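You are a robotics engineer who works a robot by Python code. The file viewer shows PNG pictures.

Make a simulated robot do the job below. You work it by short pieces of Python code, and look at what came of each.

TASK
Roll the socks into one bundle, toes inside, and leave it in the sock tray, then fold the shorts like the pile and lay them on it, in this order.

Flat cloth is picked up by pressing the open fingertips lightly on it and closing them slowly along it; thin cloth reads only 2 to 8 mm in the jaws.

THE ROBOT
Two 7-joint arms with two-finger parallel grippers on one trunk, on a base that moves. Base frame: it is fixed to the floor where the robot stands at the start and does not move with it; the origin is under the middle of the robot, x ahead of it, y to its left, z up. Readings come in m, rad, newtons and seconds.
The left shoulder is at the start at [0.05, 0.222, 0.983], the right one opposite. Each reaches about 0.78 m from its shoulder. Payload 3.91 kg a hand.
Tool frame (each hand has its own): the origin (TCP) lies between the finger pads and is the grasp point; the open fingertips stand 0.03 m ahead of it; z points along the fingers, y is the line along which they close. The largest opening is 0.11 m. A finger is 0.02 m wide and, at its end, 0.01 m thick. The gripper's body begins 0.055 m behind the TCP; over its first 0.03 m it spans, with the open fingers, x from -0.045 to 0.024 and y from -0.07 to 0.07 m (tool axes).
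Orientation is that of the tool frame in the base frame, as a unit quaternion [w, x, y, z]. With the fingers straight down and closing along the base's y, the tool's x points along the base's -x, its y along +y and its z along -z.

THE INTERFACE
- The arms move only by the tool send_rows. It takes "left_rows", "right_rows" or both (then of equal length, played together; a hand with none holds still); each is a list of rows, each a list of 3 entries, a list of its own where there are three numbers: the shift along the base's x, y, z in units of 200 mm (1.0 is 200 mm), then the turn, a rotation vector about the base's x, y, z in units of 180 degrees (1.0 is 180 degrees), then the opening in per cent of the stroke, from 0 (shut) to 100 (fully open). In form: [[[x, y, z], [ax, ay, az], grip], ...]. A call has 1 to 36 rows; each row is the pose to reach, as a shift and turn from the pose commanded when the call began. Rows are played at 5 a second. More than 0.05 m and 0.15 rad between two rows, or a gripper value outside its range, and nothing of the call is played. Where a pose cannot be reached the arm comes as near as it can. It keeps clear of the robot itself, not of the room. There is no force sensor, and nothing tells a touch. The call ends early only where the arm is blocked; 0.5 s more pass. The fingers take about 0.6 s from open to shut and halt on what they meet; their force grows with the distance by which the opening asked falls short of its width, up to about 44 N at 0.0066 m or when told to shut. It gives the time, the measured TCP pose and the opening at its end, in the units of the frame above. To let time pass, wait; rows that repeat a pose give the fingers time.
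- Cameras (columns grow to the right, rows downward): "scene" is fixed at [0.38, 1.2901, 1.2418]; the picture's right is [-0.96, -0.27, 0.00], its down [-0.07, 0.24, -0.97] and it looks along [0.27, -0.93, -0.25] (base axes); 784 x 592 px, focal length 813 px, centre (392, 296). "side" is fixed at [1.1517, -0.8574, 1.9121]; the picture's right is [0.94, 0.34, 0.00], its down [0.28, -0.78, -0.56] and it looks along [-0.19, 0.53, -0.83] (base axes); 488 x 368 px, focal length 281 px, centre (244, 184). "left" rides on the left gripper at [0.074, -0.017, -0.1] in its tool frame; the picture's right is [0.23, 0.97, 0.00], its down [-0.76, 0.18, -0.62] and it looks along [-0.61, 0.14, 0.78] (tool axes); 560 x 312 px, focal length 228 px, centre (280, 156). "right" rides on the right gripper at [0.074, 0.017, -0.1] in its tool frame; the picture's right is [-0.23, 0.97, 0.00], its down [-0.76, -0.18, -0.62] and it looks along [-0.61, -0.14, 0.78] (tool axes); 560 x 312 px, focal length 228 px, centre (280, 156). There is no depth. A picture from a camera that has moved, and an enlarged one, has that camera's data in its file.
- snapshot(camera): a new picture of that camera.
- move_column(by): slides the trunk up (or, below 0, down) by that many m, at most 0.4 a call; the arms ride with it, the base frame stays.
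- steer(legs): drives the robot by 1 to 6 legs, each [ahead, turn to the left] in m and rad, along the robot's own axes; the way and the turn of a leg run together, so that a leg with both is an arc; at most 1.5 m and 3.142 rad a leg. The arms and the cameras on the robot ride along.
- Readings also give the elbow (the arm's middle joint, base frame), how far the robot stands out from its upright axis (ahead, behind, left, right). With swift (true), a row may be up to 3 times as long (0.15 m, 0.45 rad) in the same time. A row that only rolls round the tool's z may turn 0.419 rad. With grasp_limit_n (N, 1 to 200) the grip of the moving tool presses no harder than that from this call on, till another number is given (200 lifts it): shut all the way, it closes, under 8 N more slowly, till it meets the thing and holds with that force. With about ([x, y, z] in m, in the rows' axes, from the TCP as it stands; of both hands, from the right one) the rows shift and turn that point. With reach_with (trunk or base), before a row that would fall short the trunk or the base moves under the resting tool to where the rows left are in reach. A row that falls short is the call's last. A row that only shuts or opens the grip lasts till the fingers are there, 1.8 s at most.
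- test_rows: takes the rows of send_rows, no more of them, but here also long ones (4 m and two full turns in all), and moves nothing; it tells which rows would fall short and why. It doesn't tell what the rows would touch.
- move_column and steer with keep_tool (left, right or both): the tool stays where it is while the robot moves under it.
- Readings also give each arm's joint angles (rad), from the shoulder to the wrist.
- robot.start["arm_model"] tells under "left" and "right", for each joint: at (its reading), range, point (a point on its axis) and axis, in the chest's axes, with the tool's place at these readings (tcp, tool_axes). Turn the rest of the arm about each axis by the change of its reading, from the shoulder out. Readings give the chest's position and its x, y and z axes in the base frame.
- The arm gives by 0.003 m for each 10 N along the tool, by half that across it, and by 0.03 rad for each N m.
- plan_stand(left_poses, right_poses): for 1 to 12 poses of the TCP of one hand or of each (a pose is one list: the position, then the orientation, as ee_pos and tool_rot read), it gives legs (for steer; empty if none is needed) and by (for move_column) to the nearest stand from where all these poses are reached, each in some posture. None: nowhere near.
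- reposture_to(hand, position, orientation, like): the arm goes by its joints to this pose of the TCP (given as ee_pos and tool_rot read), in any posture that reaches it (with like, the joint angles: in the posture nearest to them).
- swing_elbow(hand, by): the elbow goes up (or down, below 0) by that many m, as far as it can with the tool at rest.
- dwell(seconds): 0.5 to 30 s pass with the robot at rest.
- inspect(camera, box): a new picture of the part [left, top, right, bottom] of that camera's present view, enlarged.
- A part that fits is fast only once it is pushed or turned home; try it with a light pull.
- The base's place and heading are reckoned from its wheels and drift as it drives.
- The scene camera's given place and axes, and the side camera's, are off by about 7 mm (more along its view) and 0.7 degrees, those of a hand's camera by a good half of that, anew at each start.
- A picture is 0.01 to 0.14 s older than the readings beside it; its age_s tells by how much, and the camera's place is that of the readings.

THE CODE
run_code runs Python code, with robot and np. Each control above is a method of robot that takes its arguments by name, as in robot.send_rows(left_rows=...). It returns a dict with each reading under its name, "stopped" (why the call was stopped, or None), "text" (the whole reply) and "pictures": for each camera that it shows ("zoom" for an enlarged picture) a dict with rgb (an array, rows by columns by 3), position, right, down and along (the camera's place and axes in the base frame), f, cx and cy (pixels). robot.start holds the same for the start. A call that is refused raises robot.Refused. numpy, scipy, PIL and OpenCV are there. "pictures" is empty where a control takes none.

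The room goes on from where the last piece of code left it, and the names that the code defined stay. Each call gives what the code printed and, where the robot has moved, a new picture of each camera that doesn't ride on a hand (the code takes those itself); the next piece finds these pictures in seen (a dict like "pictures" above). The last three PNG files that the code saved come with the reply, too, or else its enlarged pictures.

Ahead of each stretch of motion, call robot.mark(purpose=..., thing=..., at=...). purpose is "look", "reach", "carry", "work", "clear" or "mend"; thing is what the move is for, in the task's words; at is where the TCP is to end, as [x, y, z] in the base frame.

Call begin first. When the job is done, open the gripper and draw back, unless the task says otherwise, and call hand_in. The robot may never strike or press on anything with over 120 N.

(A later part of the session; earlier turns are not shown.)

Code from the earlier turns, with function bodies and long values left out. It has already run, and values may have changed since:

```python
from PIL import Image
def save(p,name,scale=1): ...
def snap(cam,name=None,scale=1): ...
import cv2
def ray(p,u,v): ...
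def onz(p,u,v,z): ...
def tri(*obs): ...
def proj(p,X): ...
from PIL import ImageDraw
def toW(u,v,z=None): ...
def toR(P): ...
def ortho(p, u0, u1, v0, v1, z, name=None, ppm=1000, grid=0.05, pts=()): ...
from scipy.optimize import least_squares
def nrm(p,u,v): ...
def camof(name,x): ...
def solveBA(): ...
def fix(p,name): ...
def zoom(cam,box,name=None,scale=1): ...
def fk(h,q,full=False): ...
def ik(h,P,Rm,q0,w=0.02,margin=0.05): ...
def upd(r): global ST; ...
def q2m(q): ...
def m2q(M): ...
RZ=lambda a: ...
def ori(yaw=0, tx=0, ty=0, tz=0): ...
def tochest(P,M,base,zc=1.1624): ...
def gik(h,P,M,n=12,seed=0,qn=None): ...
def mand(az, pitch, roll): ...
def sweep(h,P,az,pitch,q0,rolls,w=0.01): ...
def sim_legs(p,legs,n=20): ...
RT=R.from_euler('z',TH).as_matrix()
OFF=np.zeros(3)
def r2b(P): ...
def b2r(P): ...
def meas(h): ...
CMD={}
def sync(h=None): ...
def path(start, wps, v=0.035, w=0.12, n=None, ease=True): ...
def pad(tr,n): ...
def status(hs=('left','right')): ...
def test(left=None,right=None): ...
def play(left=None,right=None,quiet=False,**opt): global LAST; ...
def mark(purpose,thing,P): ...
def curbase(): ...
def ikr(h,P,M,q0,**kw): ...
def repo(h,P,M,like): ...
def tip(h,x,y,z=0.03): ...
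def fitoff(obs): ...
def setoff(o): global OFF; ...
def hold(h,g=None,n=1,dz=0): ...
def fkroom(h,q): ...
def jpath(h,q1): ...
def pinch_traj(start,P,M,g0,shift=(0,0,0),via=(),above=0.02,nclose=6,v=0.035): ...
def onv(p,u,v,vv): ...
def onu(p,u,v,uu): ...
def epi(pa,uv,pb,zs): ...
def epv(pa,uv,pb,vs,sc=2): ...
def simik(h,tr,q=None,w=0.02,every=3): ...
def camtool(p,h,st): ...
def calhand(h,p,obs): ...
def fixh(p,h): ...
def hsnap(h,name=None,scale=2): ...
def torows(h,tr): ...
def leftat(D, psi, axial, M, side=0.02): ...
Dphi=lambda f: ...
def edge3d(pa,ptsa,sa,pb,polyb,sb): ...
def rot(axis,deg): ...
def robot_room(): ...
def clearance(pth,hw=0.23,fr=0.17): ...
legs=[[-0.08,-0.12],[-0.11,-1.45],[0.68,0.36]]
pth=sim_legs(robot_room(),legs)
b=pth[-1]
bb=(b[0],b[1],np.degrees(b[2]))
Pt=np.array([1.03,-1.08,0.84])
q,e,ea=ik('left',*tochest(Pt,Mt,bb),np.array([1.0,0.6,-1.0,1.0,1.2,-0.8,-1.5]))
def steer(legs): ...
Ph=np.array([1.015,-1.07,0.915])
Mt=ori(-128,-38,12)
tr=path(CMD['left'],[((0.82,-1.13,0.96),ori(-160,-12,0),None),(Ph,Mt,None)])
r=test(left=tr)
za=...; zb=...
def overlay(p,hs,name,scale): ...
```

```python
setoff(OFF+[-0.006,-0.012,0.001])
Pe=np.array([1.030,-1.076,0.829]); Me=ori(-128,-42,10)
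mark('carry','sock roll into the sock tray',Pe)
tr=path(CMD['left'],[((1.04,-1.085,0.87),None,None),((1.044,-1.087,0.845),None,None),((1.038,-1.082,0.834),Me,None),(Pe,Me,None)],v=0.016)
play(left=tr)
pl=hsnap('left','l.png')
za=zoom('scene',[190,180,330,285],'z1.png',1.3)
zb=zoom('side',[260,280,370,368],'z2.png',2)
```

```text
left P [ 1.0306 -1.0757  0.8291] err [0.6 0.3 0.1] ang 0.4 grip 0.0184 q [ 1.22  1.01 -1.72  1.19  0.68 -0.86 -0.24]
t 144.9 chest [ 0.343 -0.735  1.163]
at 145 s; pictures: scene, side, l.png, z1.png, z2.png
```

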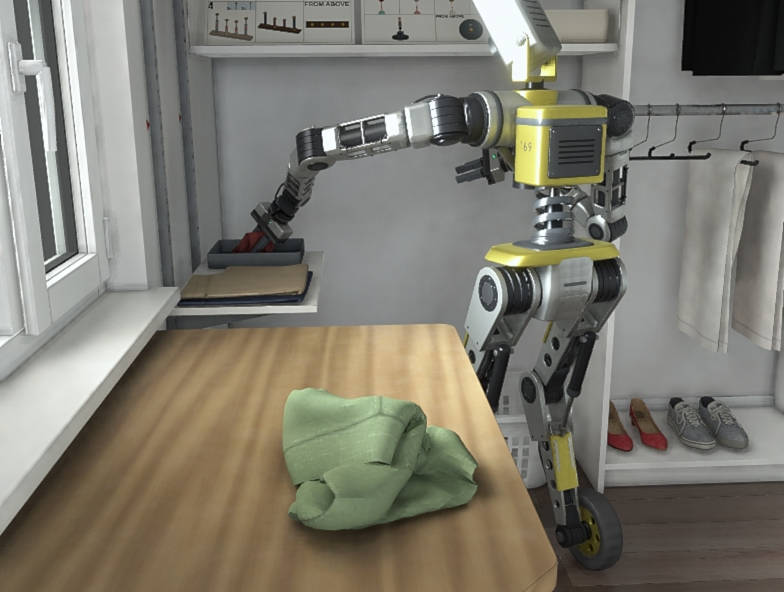

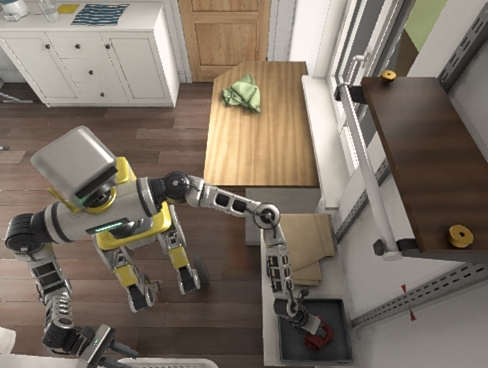

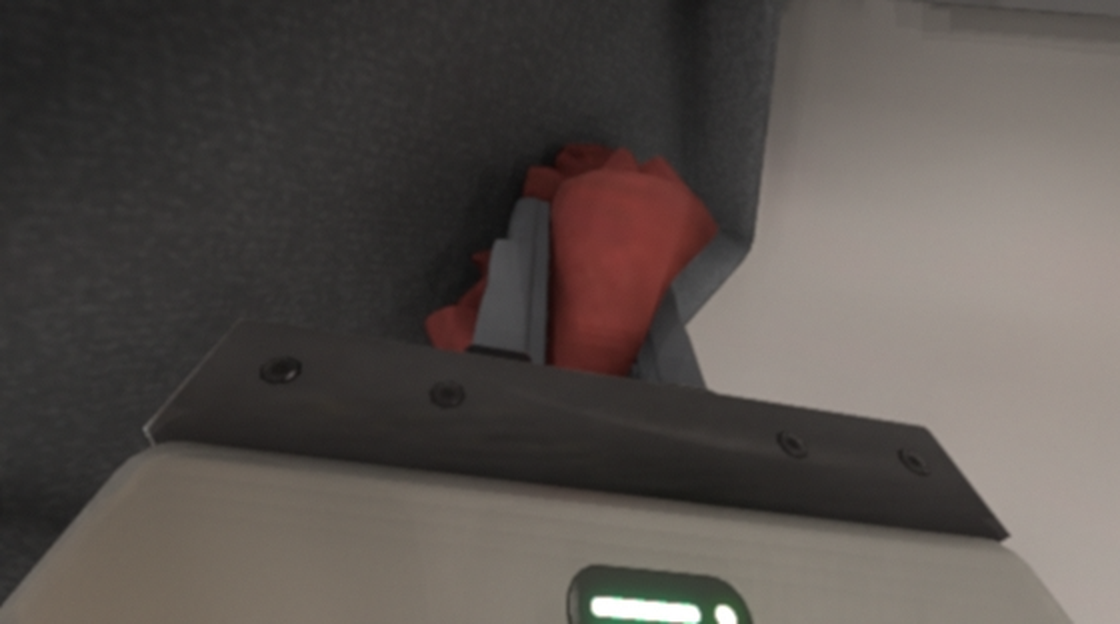

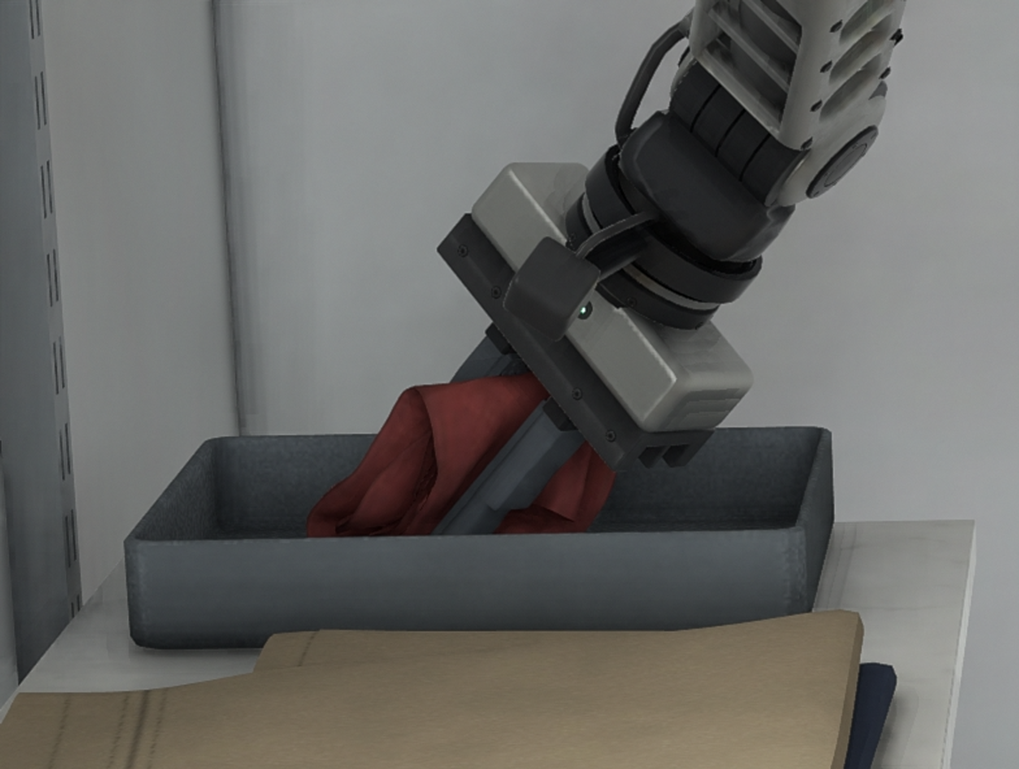

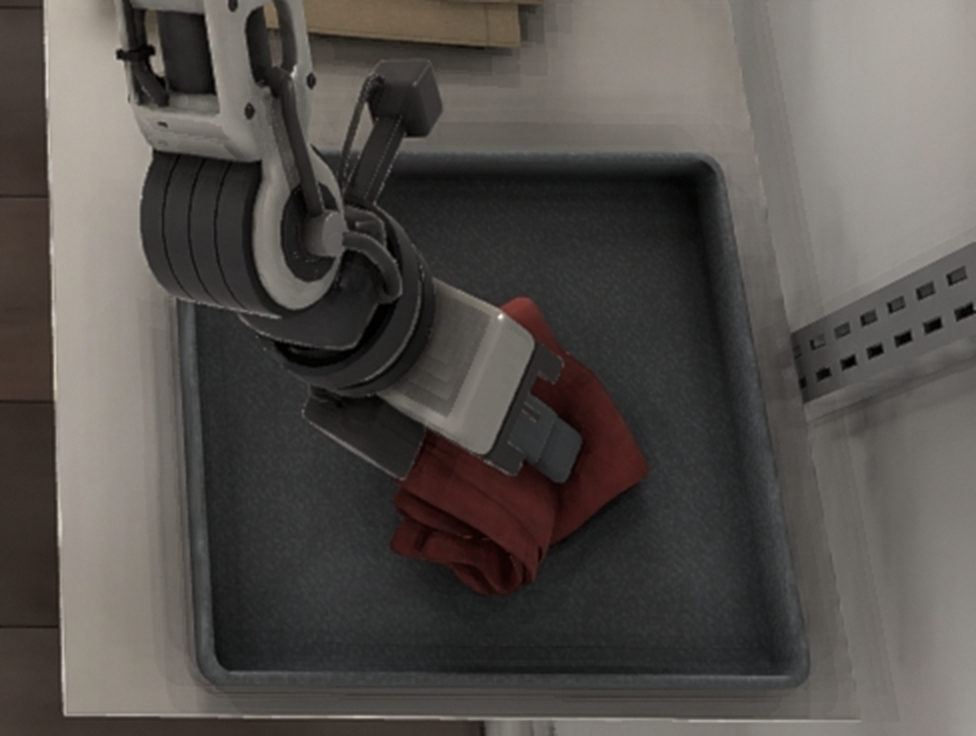

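```python
P0,M0,_=CMD['left']; yv=M0[:,1]; back=np.array([np.cos(np.radians(142)),np.sin(np.radians(142)),0])
g0=0.018
tr=[(P0+yv*(g-g0)/2,M0,g) for g in (0.03,0.05,0.07,0.085)]
P1=tr[-1][0]
Pe=P1+back*0.09+[0,0,0.12]
tr+=path(tr[-1],[(P1+back*0.03+[0,0,0.004],M0,0.085),(P1+back*0.055+[0,0,0.04],M0,0.085),(Pe,ori(-128,-30,5),0.085)],v=0.025)
mark('clear','sock roll',Pe)
play(left=tr)
pl=hsnap('left','l.png')
za=zoom('scene',[200,205,310,285],'z1.png',1.3)
zb=zoom('side',[270,290,360,368],'z2.png',2)
```

```text
left P [ 0.9792 -1.0345  0.9716] err [0.5 1.4 0.2] ang 0.3 grip 0.0851 q [ 1.48  1.29 -1.56  1.62  1.06 -1.25 -0.57]
t 148.0 chest [ 0.344 -0.737  1.168]
at 148 s; pictures: scene, side, l.png, z1.png, z2.png
```

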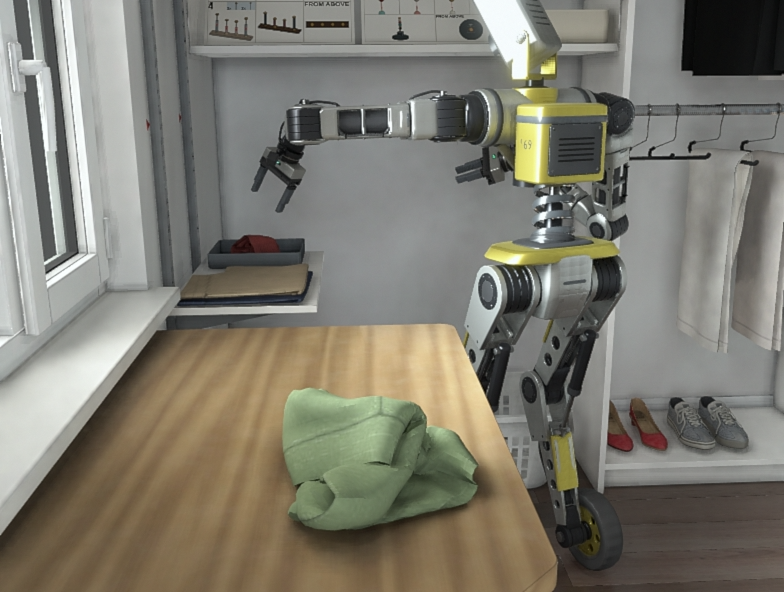

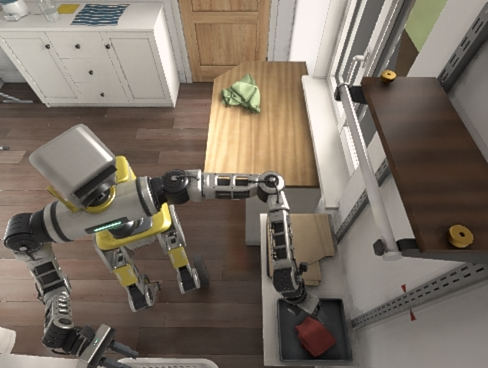

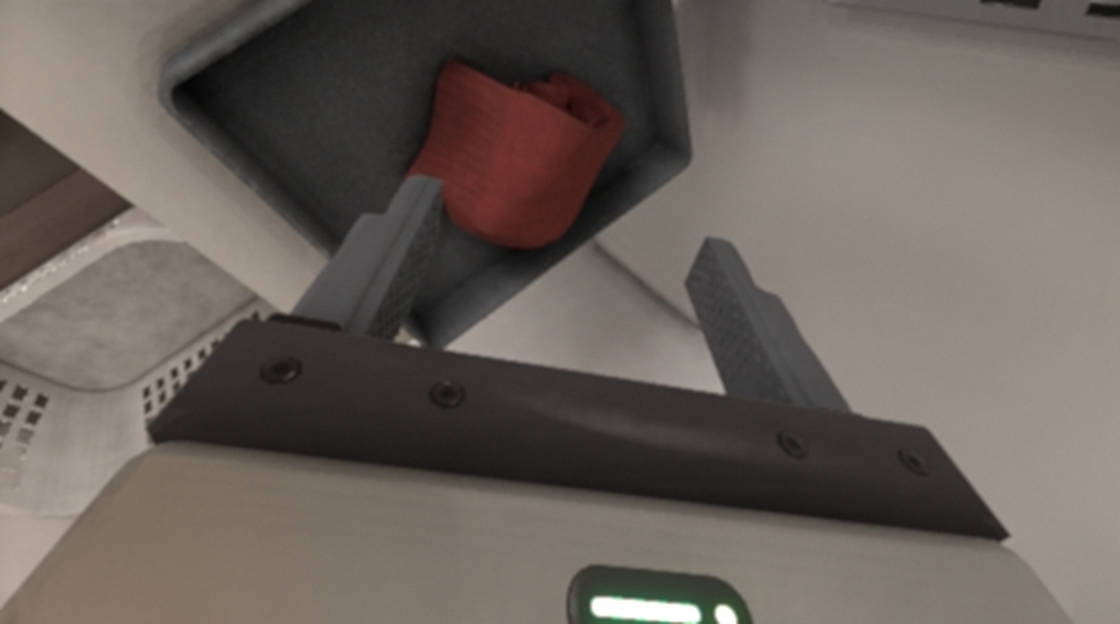

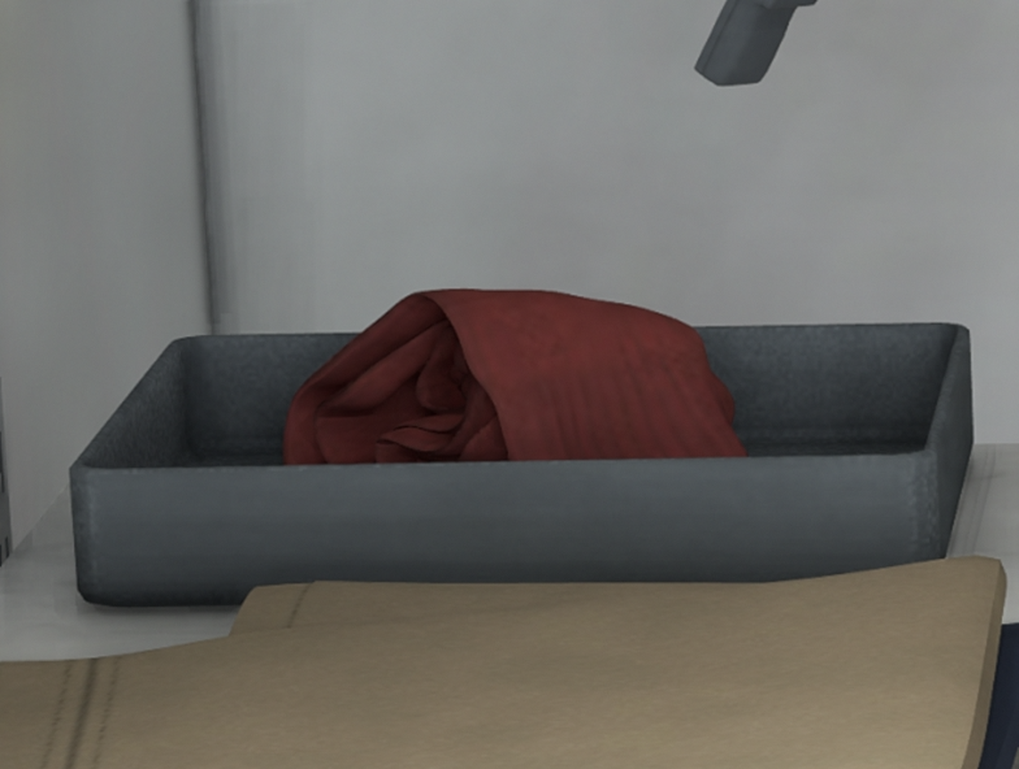

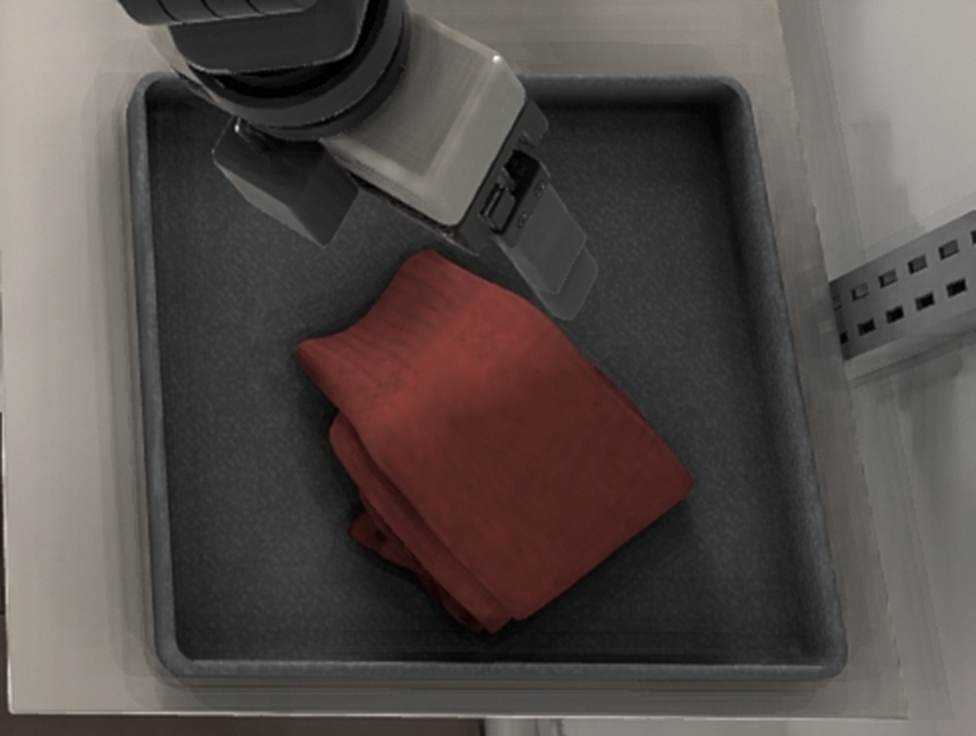

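```python
zl2=fixh(zoom('left',[180,10,340,140],'z1.png',2),'left')
for n,a,b in [('cuff far corner',(428,252),(452,63)),('cuff near corner',(299,352),(410,178)),('heel corner',(692,485),(625,122))]:
    X,e=tri((zb,a[0]/2,a[1]/2),(pl,b[0]/2,b[1]/2)); print(n,toR(X).round(3),e)
print('tray corners by left cam',[toR(onz(pl,u/2,v/2,0.824)).round(3) for u,v in [(160,75),(692,160)]])
ortho(zb,0.88,1.16,-1.19,-0.95,0.81,'o1.png',ppm=3000,grid=0.02)
```

```text
cuff far corner [ 1.017 -1.03   0.793] [0.0013, 0.0013]
cuff near corner [ 0.963 -1.066  0.797] [0.0012, 0.0012]
heel corner [ 1.097 -1.111  0.812] [0.0003, 0.0003]
tray corners by left cam [array([ 0.914, -0.968,  0.824]), array([ 1.134, -1.163,  0.824])]
at 148 s; pictures: z1.png, o1.png
```

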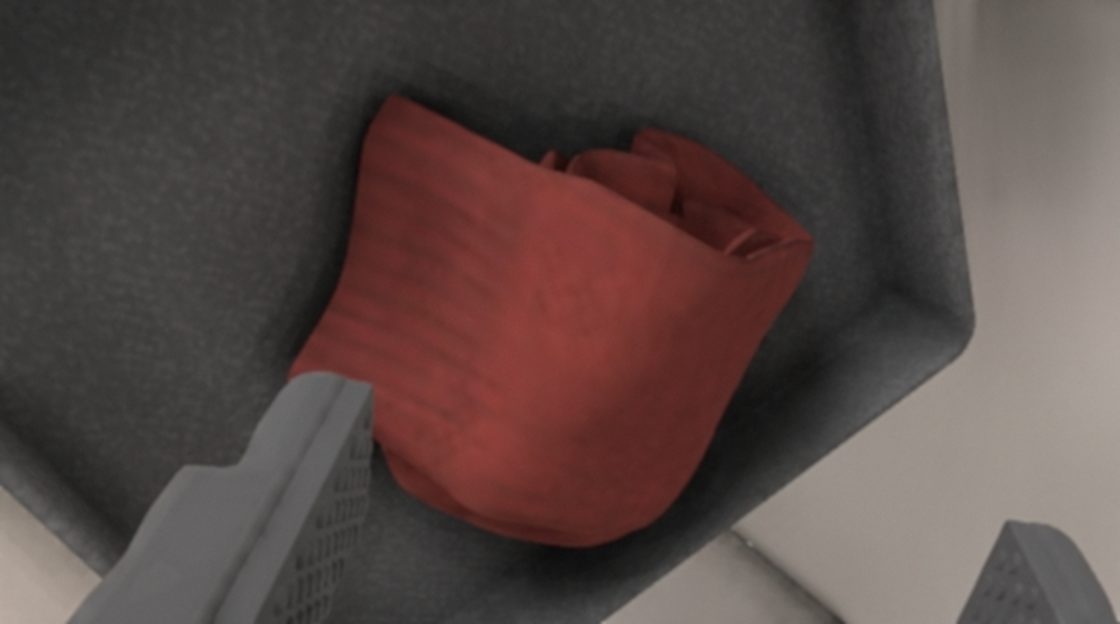

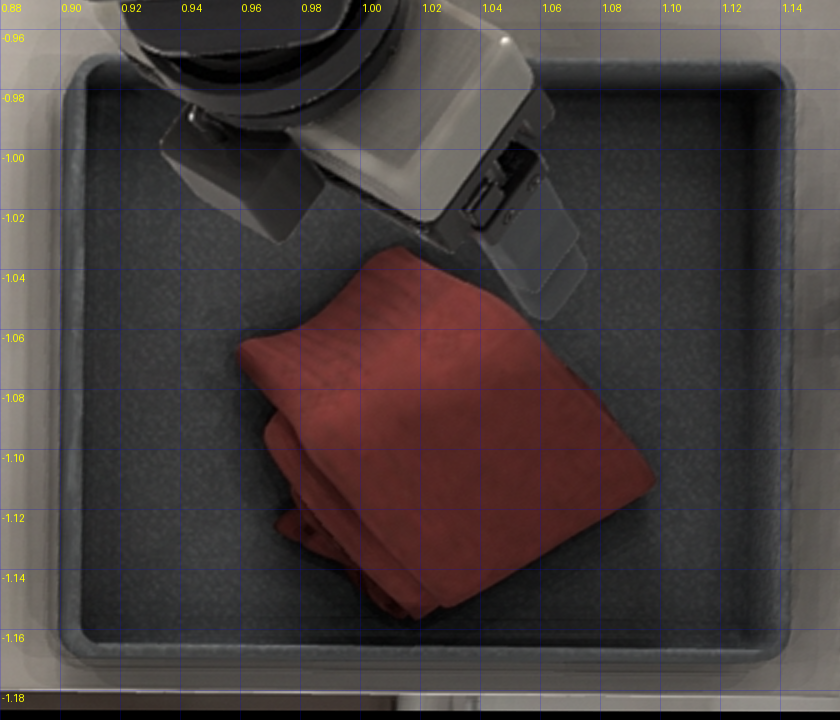

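```python
d=np.array([np.cos(np.radians(-55)),np.sin(np.radians(-55)),0]); Mk=ori(-145,-8,0)
E0=np.array([0.990,-1.049,0.7925]); toP=lambda E:E-0.01*Mk[:,1]-0.03*Mk[:,2]
Pa=toP(E0-0.016*d); Pb=toP(E0+0.026*d)
tr=path(CMD['left'],[(Pa+[0,0,0.055]-0.004*d,Mk,0.0),(Pa+[0,0,0.008],None,None),(Pa+0.008*d,None,None),(Pb,None,None)],v=0.022)
r=test(left=tr)
if 'every row' in r['text']:
    mark('work','sock roll: tuck the cuff',Pb)
    play(left=tr)
    Pe=np.array([0.93,-1.0,0.98]); mark('clear','sock roll',Pe)
    play(left=path(CMD['left'],[(Pb-0.02*d+[0,0,0.008],None,None),(Pb-0.035*d+[0,0,0.07],None,0.02),(Pe,ori(-128,-20,0),0.06)]))
    pl=hsnap('left','l.png')
    za=zoom('scene',[200,205,310,285],'z1.png',1.3)
    zb=zoom('side',[270,290,360,368],'z2.png',2)
```

```text
every row is in reach
left P [ 0.9976 -1.0579  0.8207] err [ 0.8  0.8 -0.1] ang 0.2 grip 0.0001 q [ 1.24  0.92 -1.58  0.83  1.59 -1.09 -1.41]
t 150.7 chest [ 0.344 -0.737  1.168]
left P [ 0.9318 -0.9997  0.9804] err [1.8 0.3 0.4] ang 0.2 grip 0.0598 q [ 1.53  1.4  -1.55  1.78  1.28 -1.35 -0.61]
t 152.7 chest [ 0.344 -0.736  1.166]
at 153 s; pictures: scene, side, l.png, z1.png, z2.png
```

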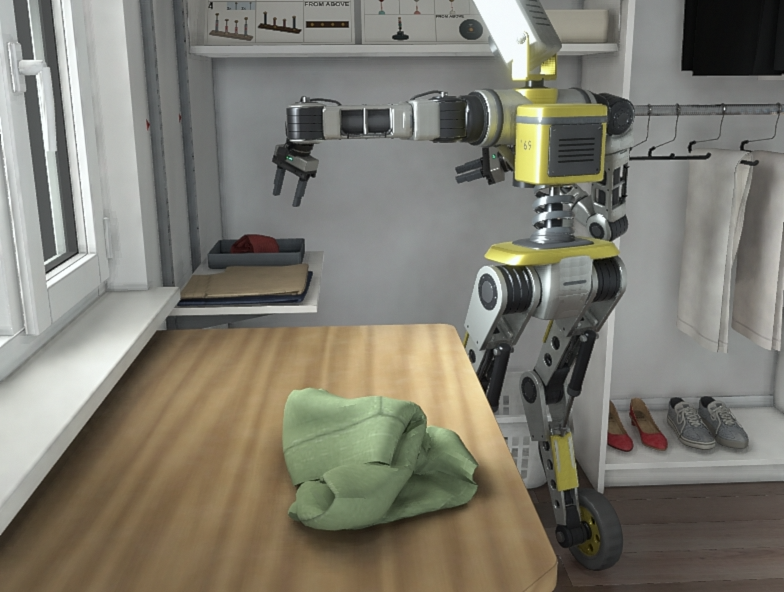

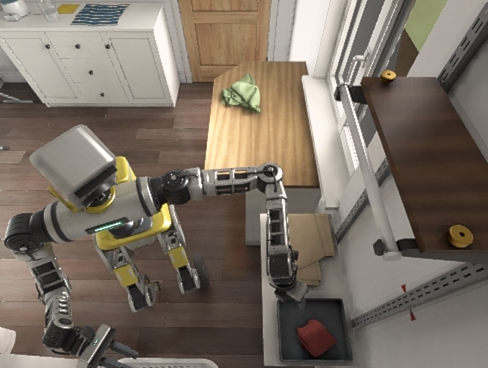

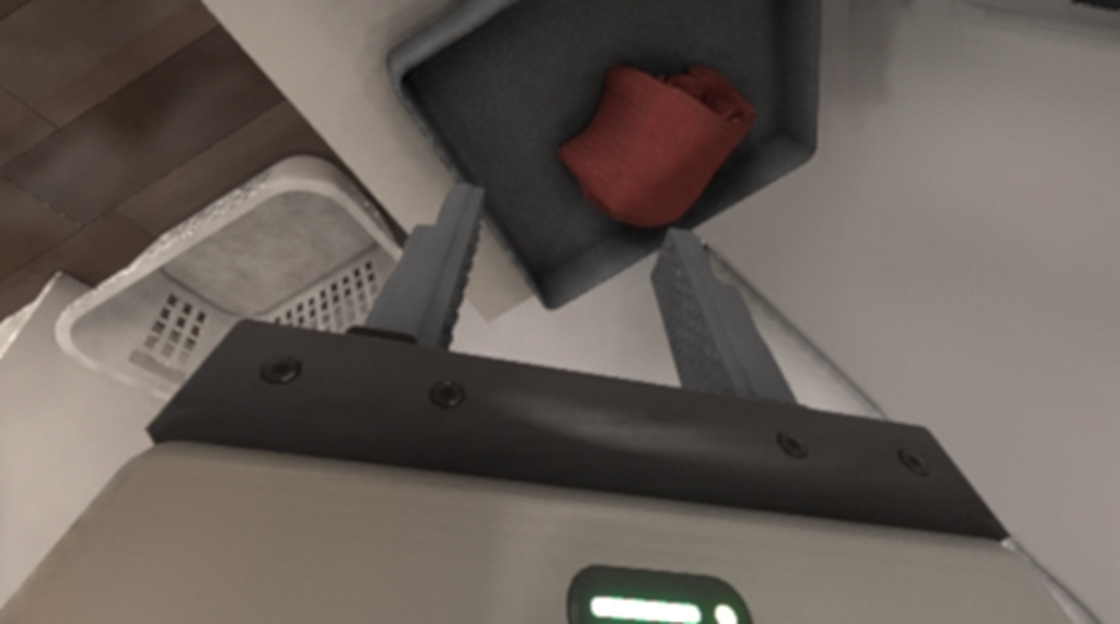

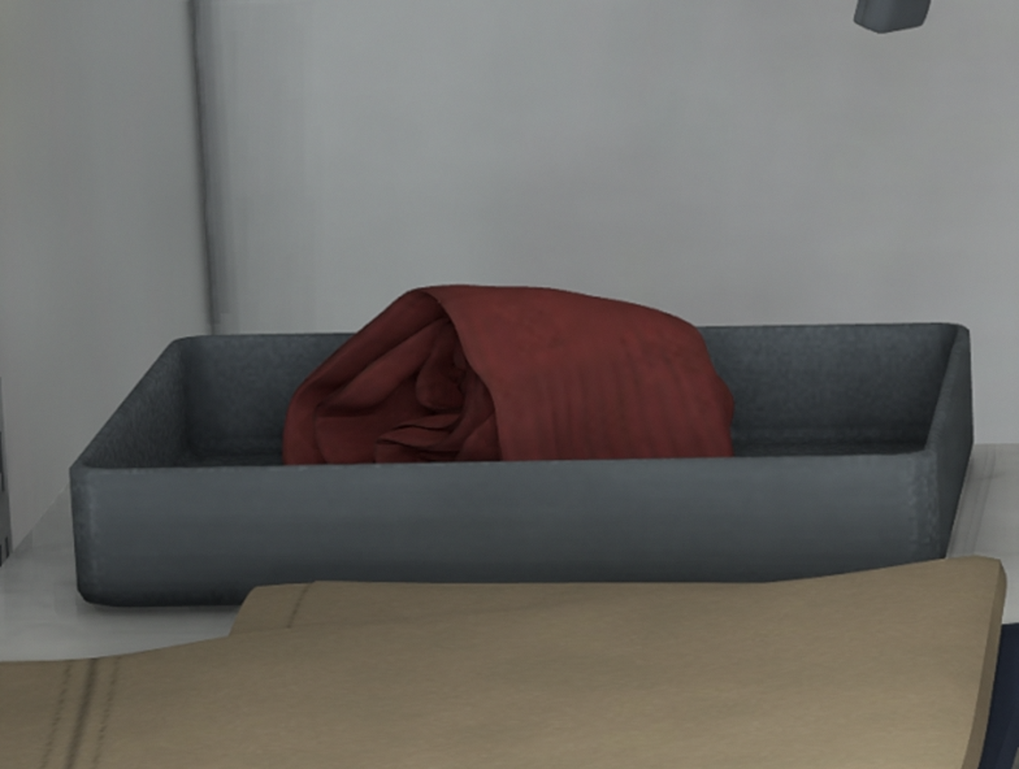

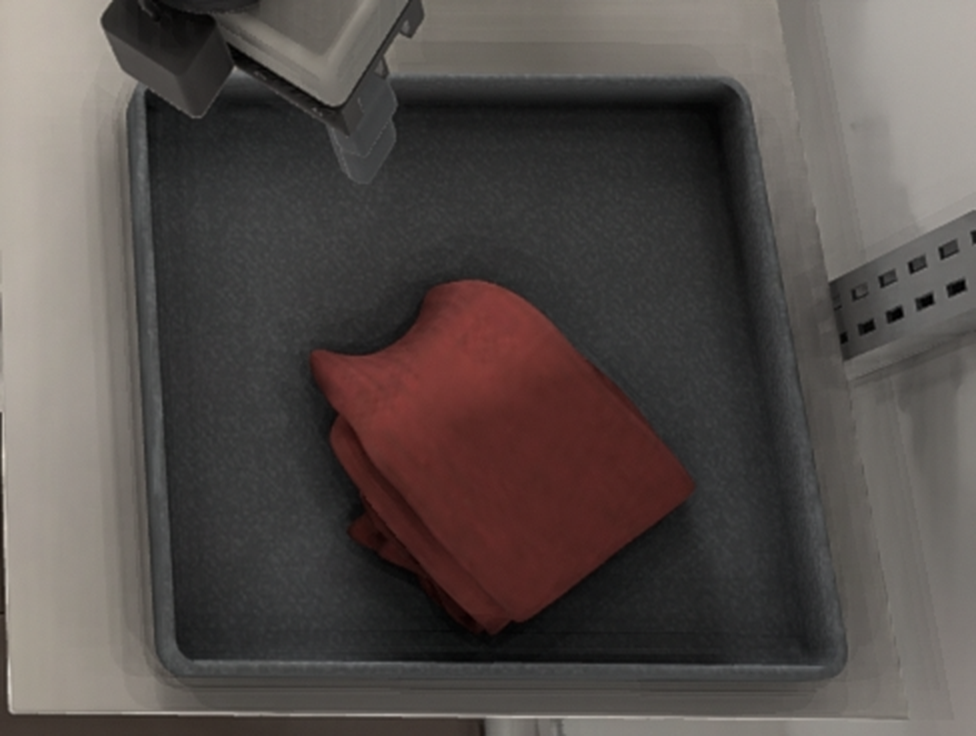

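```python
def enh(p,name,scale,lo=None,hi=None):
    a=np.asarray(p['rgb']).astype(np.uint8); lab=cv2.cvtColor(a,cv2.COLOR_RGB2LAB)
    lab[...,0]=cv2.createCLAHE(3.0,(4,4)).apply(lab[...,0]); b=cv2.cvtColor(lab,cv2.COLOR_LAB2RGB)
    Image.fromarray(b).resize((int(a.shape[1]*scale),int(a.shape[0]*scale)),Image.LANCZOS).save(name)
s1=zoom('scene',[275,380,405,480]); enh(s1,'z1.png',1.3)
s2=zoom('scene',[275,435,405,535]); enh(s2,'z2.png',1.3)
s3=zoom('side',[215,68,270,118]); enh(s3,'z3.png',2.2)
```

```text
at 153 s; pictures: z1.png, z2.png, z3.png
```

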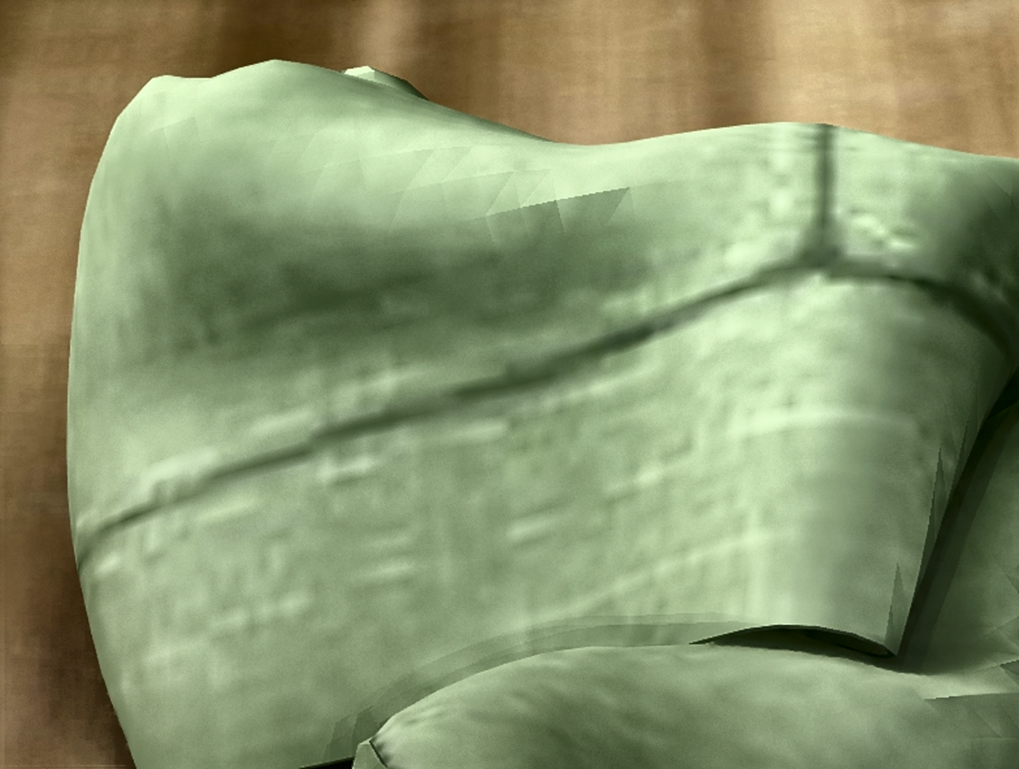

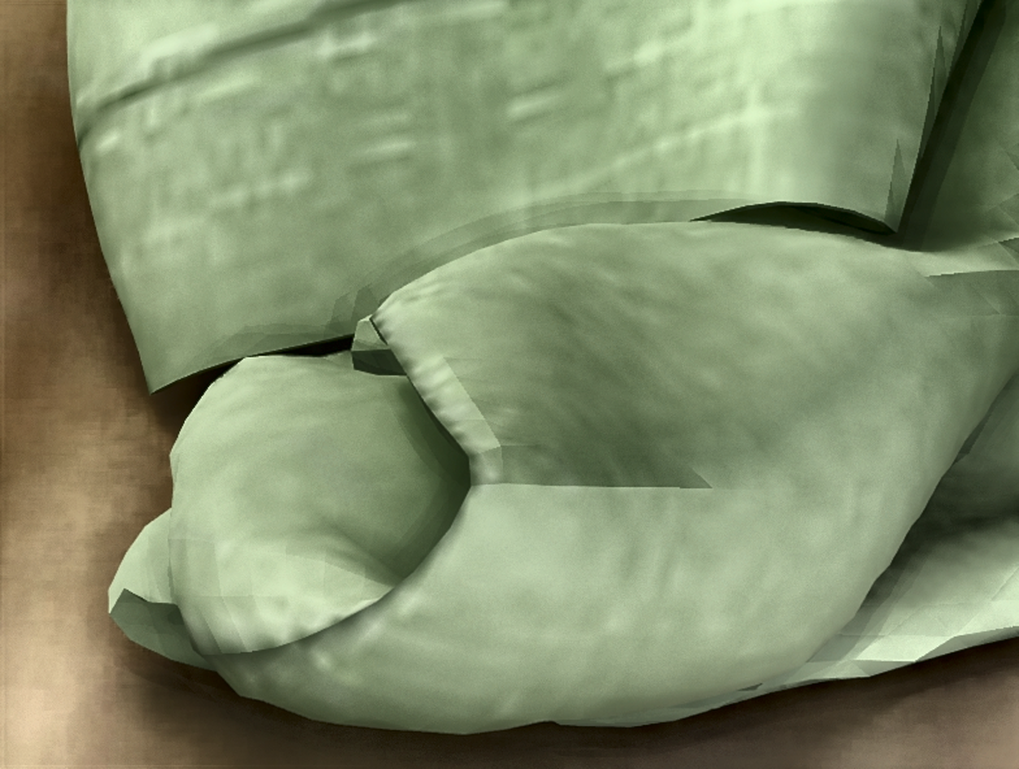

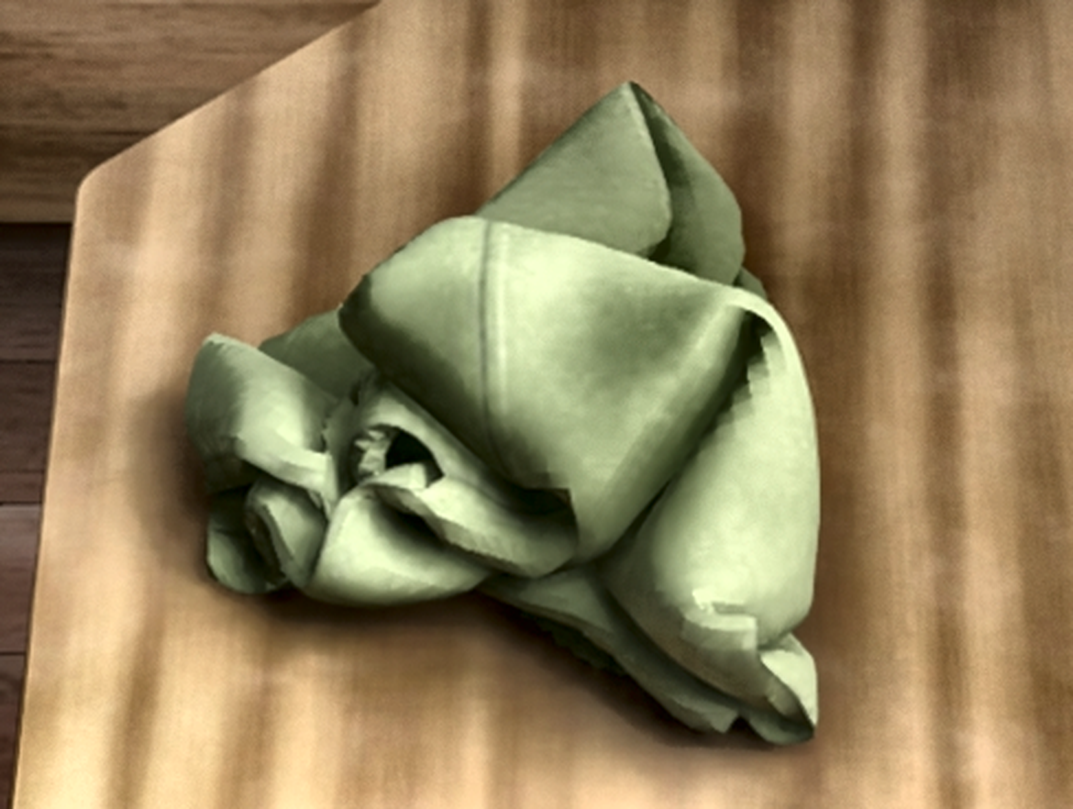

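```python
p0=robot_room(); print(p0)
def mk(z): return [[z[0],z[1]],[0.11,-p0[2]-z[1]-0.12],[z[2],0.12]]
f=lambda z:np.r_[sim_legs(p0,mk(z))[-1][:2]-[0.375,0.0],0.02*(z[2]-0.08)]
z=least_squares(f,[-0.8,-0.36,0.08]).x; legs=mk(z); pth=sim_legs(p0,legs); print(np.round(legs,3),pth[20],pth[-1],clearance(pth),clearance(pth[:40]))
mark('reach','shorts',(0.83,0.45,0.98))
steer(legs)
```

```text
[ 0.33907609 -0.73618232 -1.21206585]
[[-0.833 -0.46 ]
 [ 0.11   1.552]
 [ 0.08   0.12 ]] [ 0.23315417  0.082344   -1.67214586] [ 3.75000000e-01 -6.15311974e-12  5.53376789e-16] 0.04 0.048
None [ 0.378 -0.017 -0.006]
left P [0.834  0.4379 0.98  ] err [0. 0. 0.] ang 0.0 grip 0.0598 q [ 1.53  1.4  -1.54  1.77  1.27 -1.35 -0.6 ]
right P [ 0.8196 -0.0732  0.9991] err [0. 0. 0.] ang 0.0 grip 0.0301 q [ 0.18  0.25 -0.26  2.21  0.81 -1.1   2.19]
t 161.8 chest [ 0.379 -0.017  1.166]
at 162 s; pictures: scene, side
```

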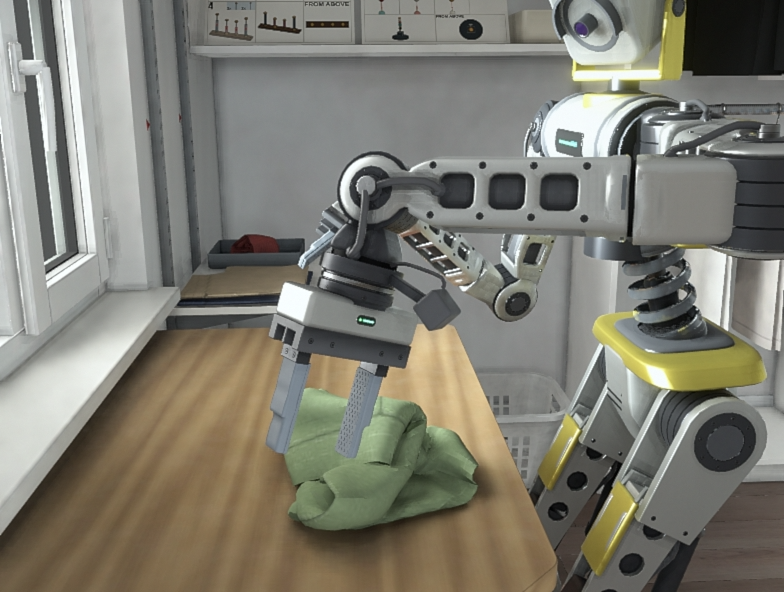

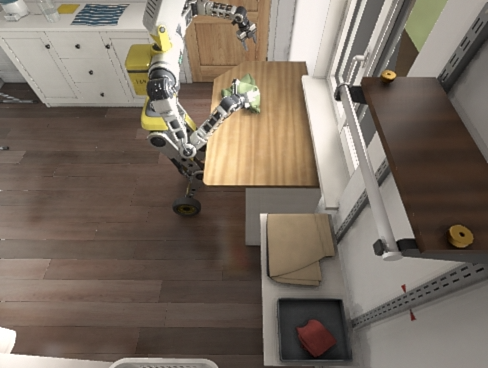

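```python
za=zoom('scene',[240,320,420,470]); overlay(za,['left'],'z1.png',1.3)
zb=zoom('side',[215,10,275,60]); overlay(zb,['left'],'z2.png',2)
pl=hsnap('left','l.png')
```

```text
at 162 s; pictures: z1.png, z2.png, l.png
```

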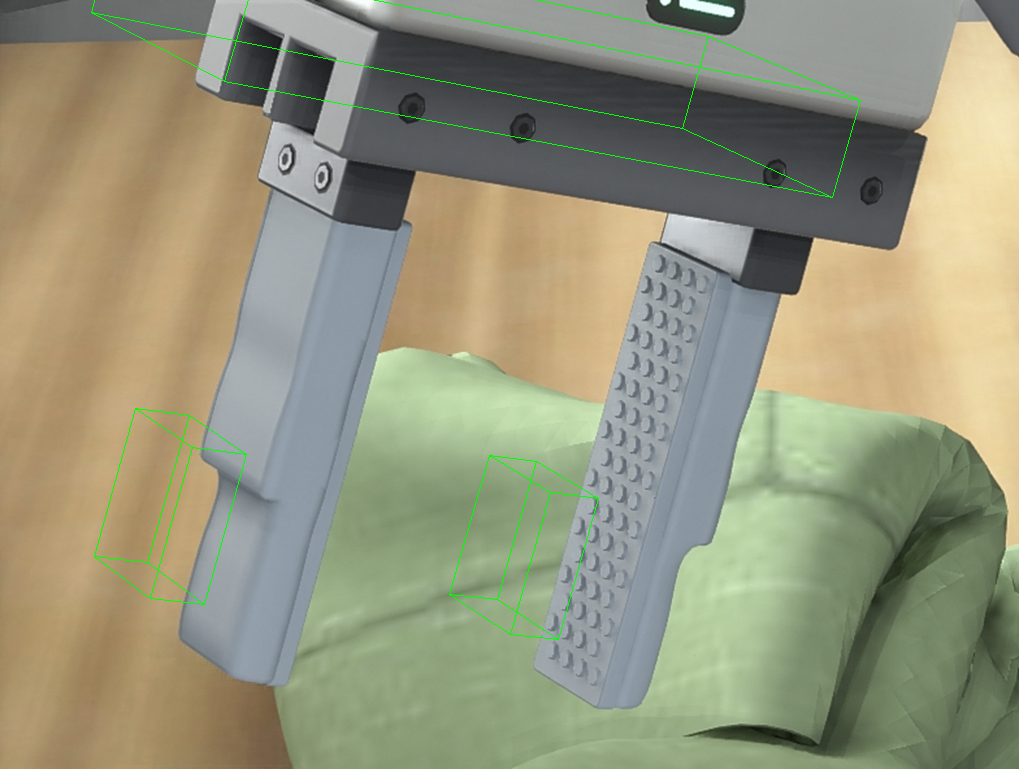

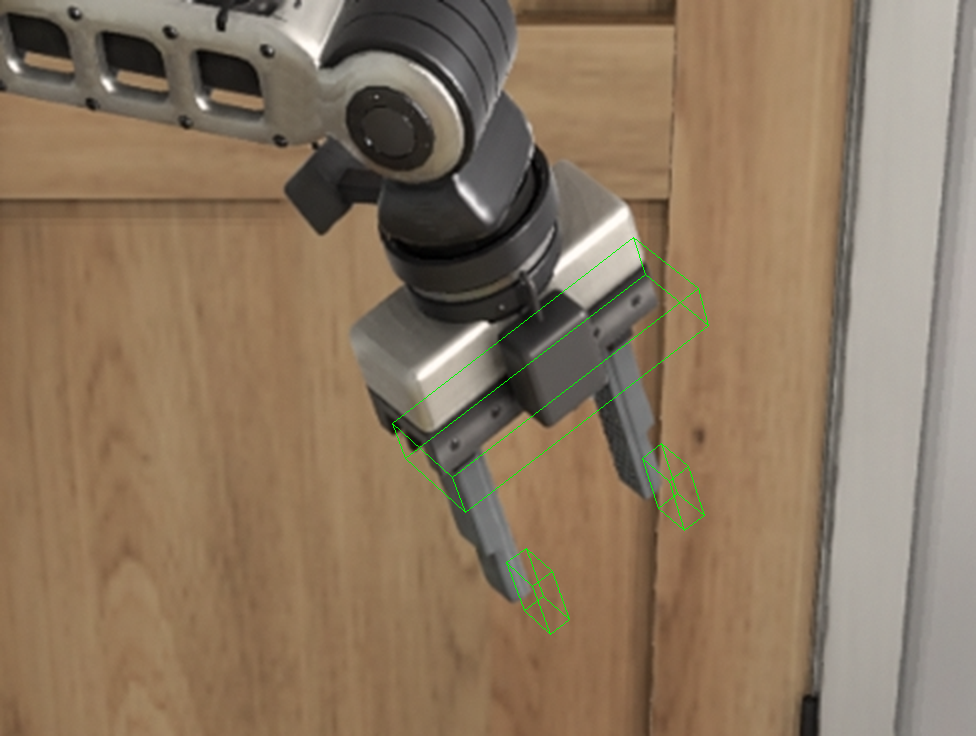

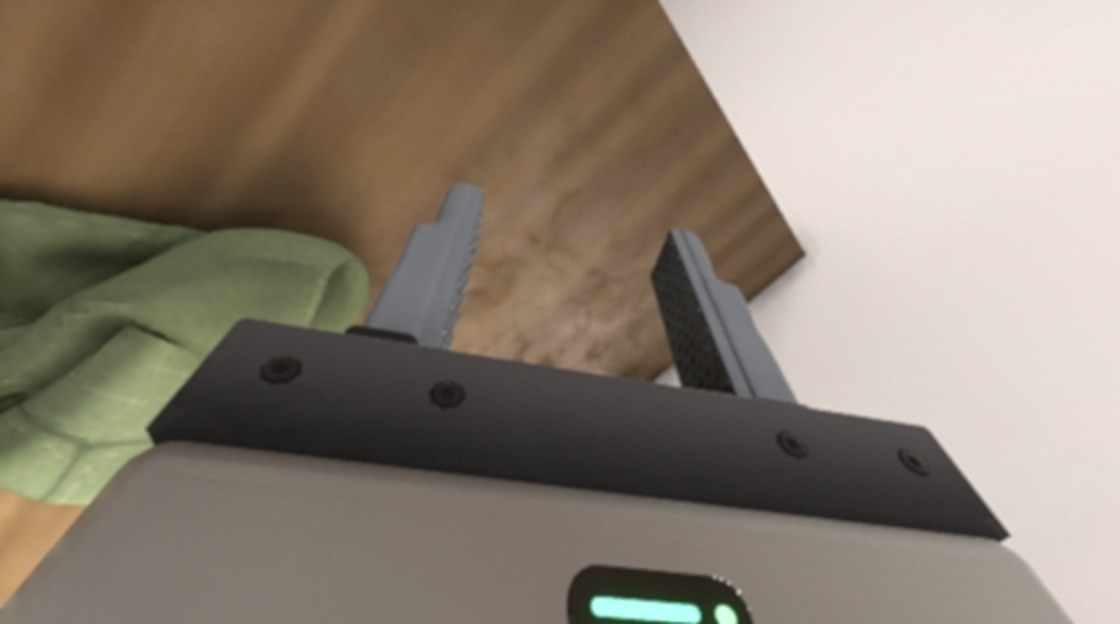

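```python
def shiftfit(h,obs):
    P,M,g=meas(h); X=RT@(P+0.03*M[:,2])
    def f(o): return np.concatenate([((proj(p,X+RT@o)-proj(p,X))*s_-np.array(d_))/(p['f']*s_)*np.linalg.norm(X-p['position'])*1000 for p,s_,d_ in obs])
    s=least_squares(f,np.zeros(3)); print(h,s.x.round(4),s.fun.round(1)); return s.x
o=shiftfit('left',[(za,1.3,(85,76)),(zb,2,(-37,-33))])
setoff(OFF+o); print(OFF)
za=zoom('scene',[280,180,410,280]); overlay(za,['right'],'z1.png',1.3)
zb=zoom('side',[215,75,275,125]); overlay(zb,['right'],'z2.png',2)
```

```text
left [-0.0148  0.0271 -0.0013] [ 0.1  0.   0.1 -0. ]
[-0.0188209   0.0146293   0.00115842]
at 162 s; pictures: z1.png, z2.png
```

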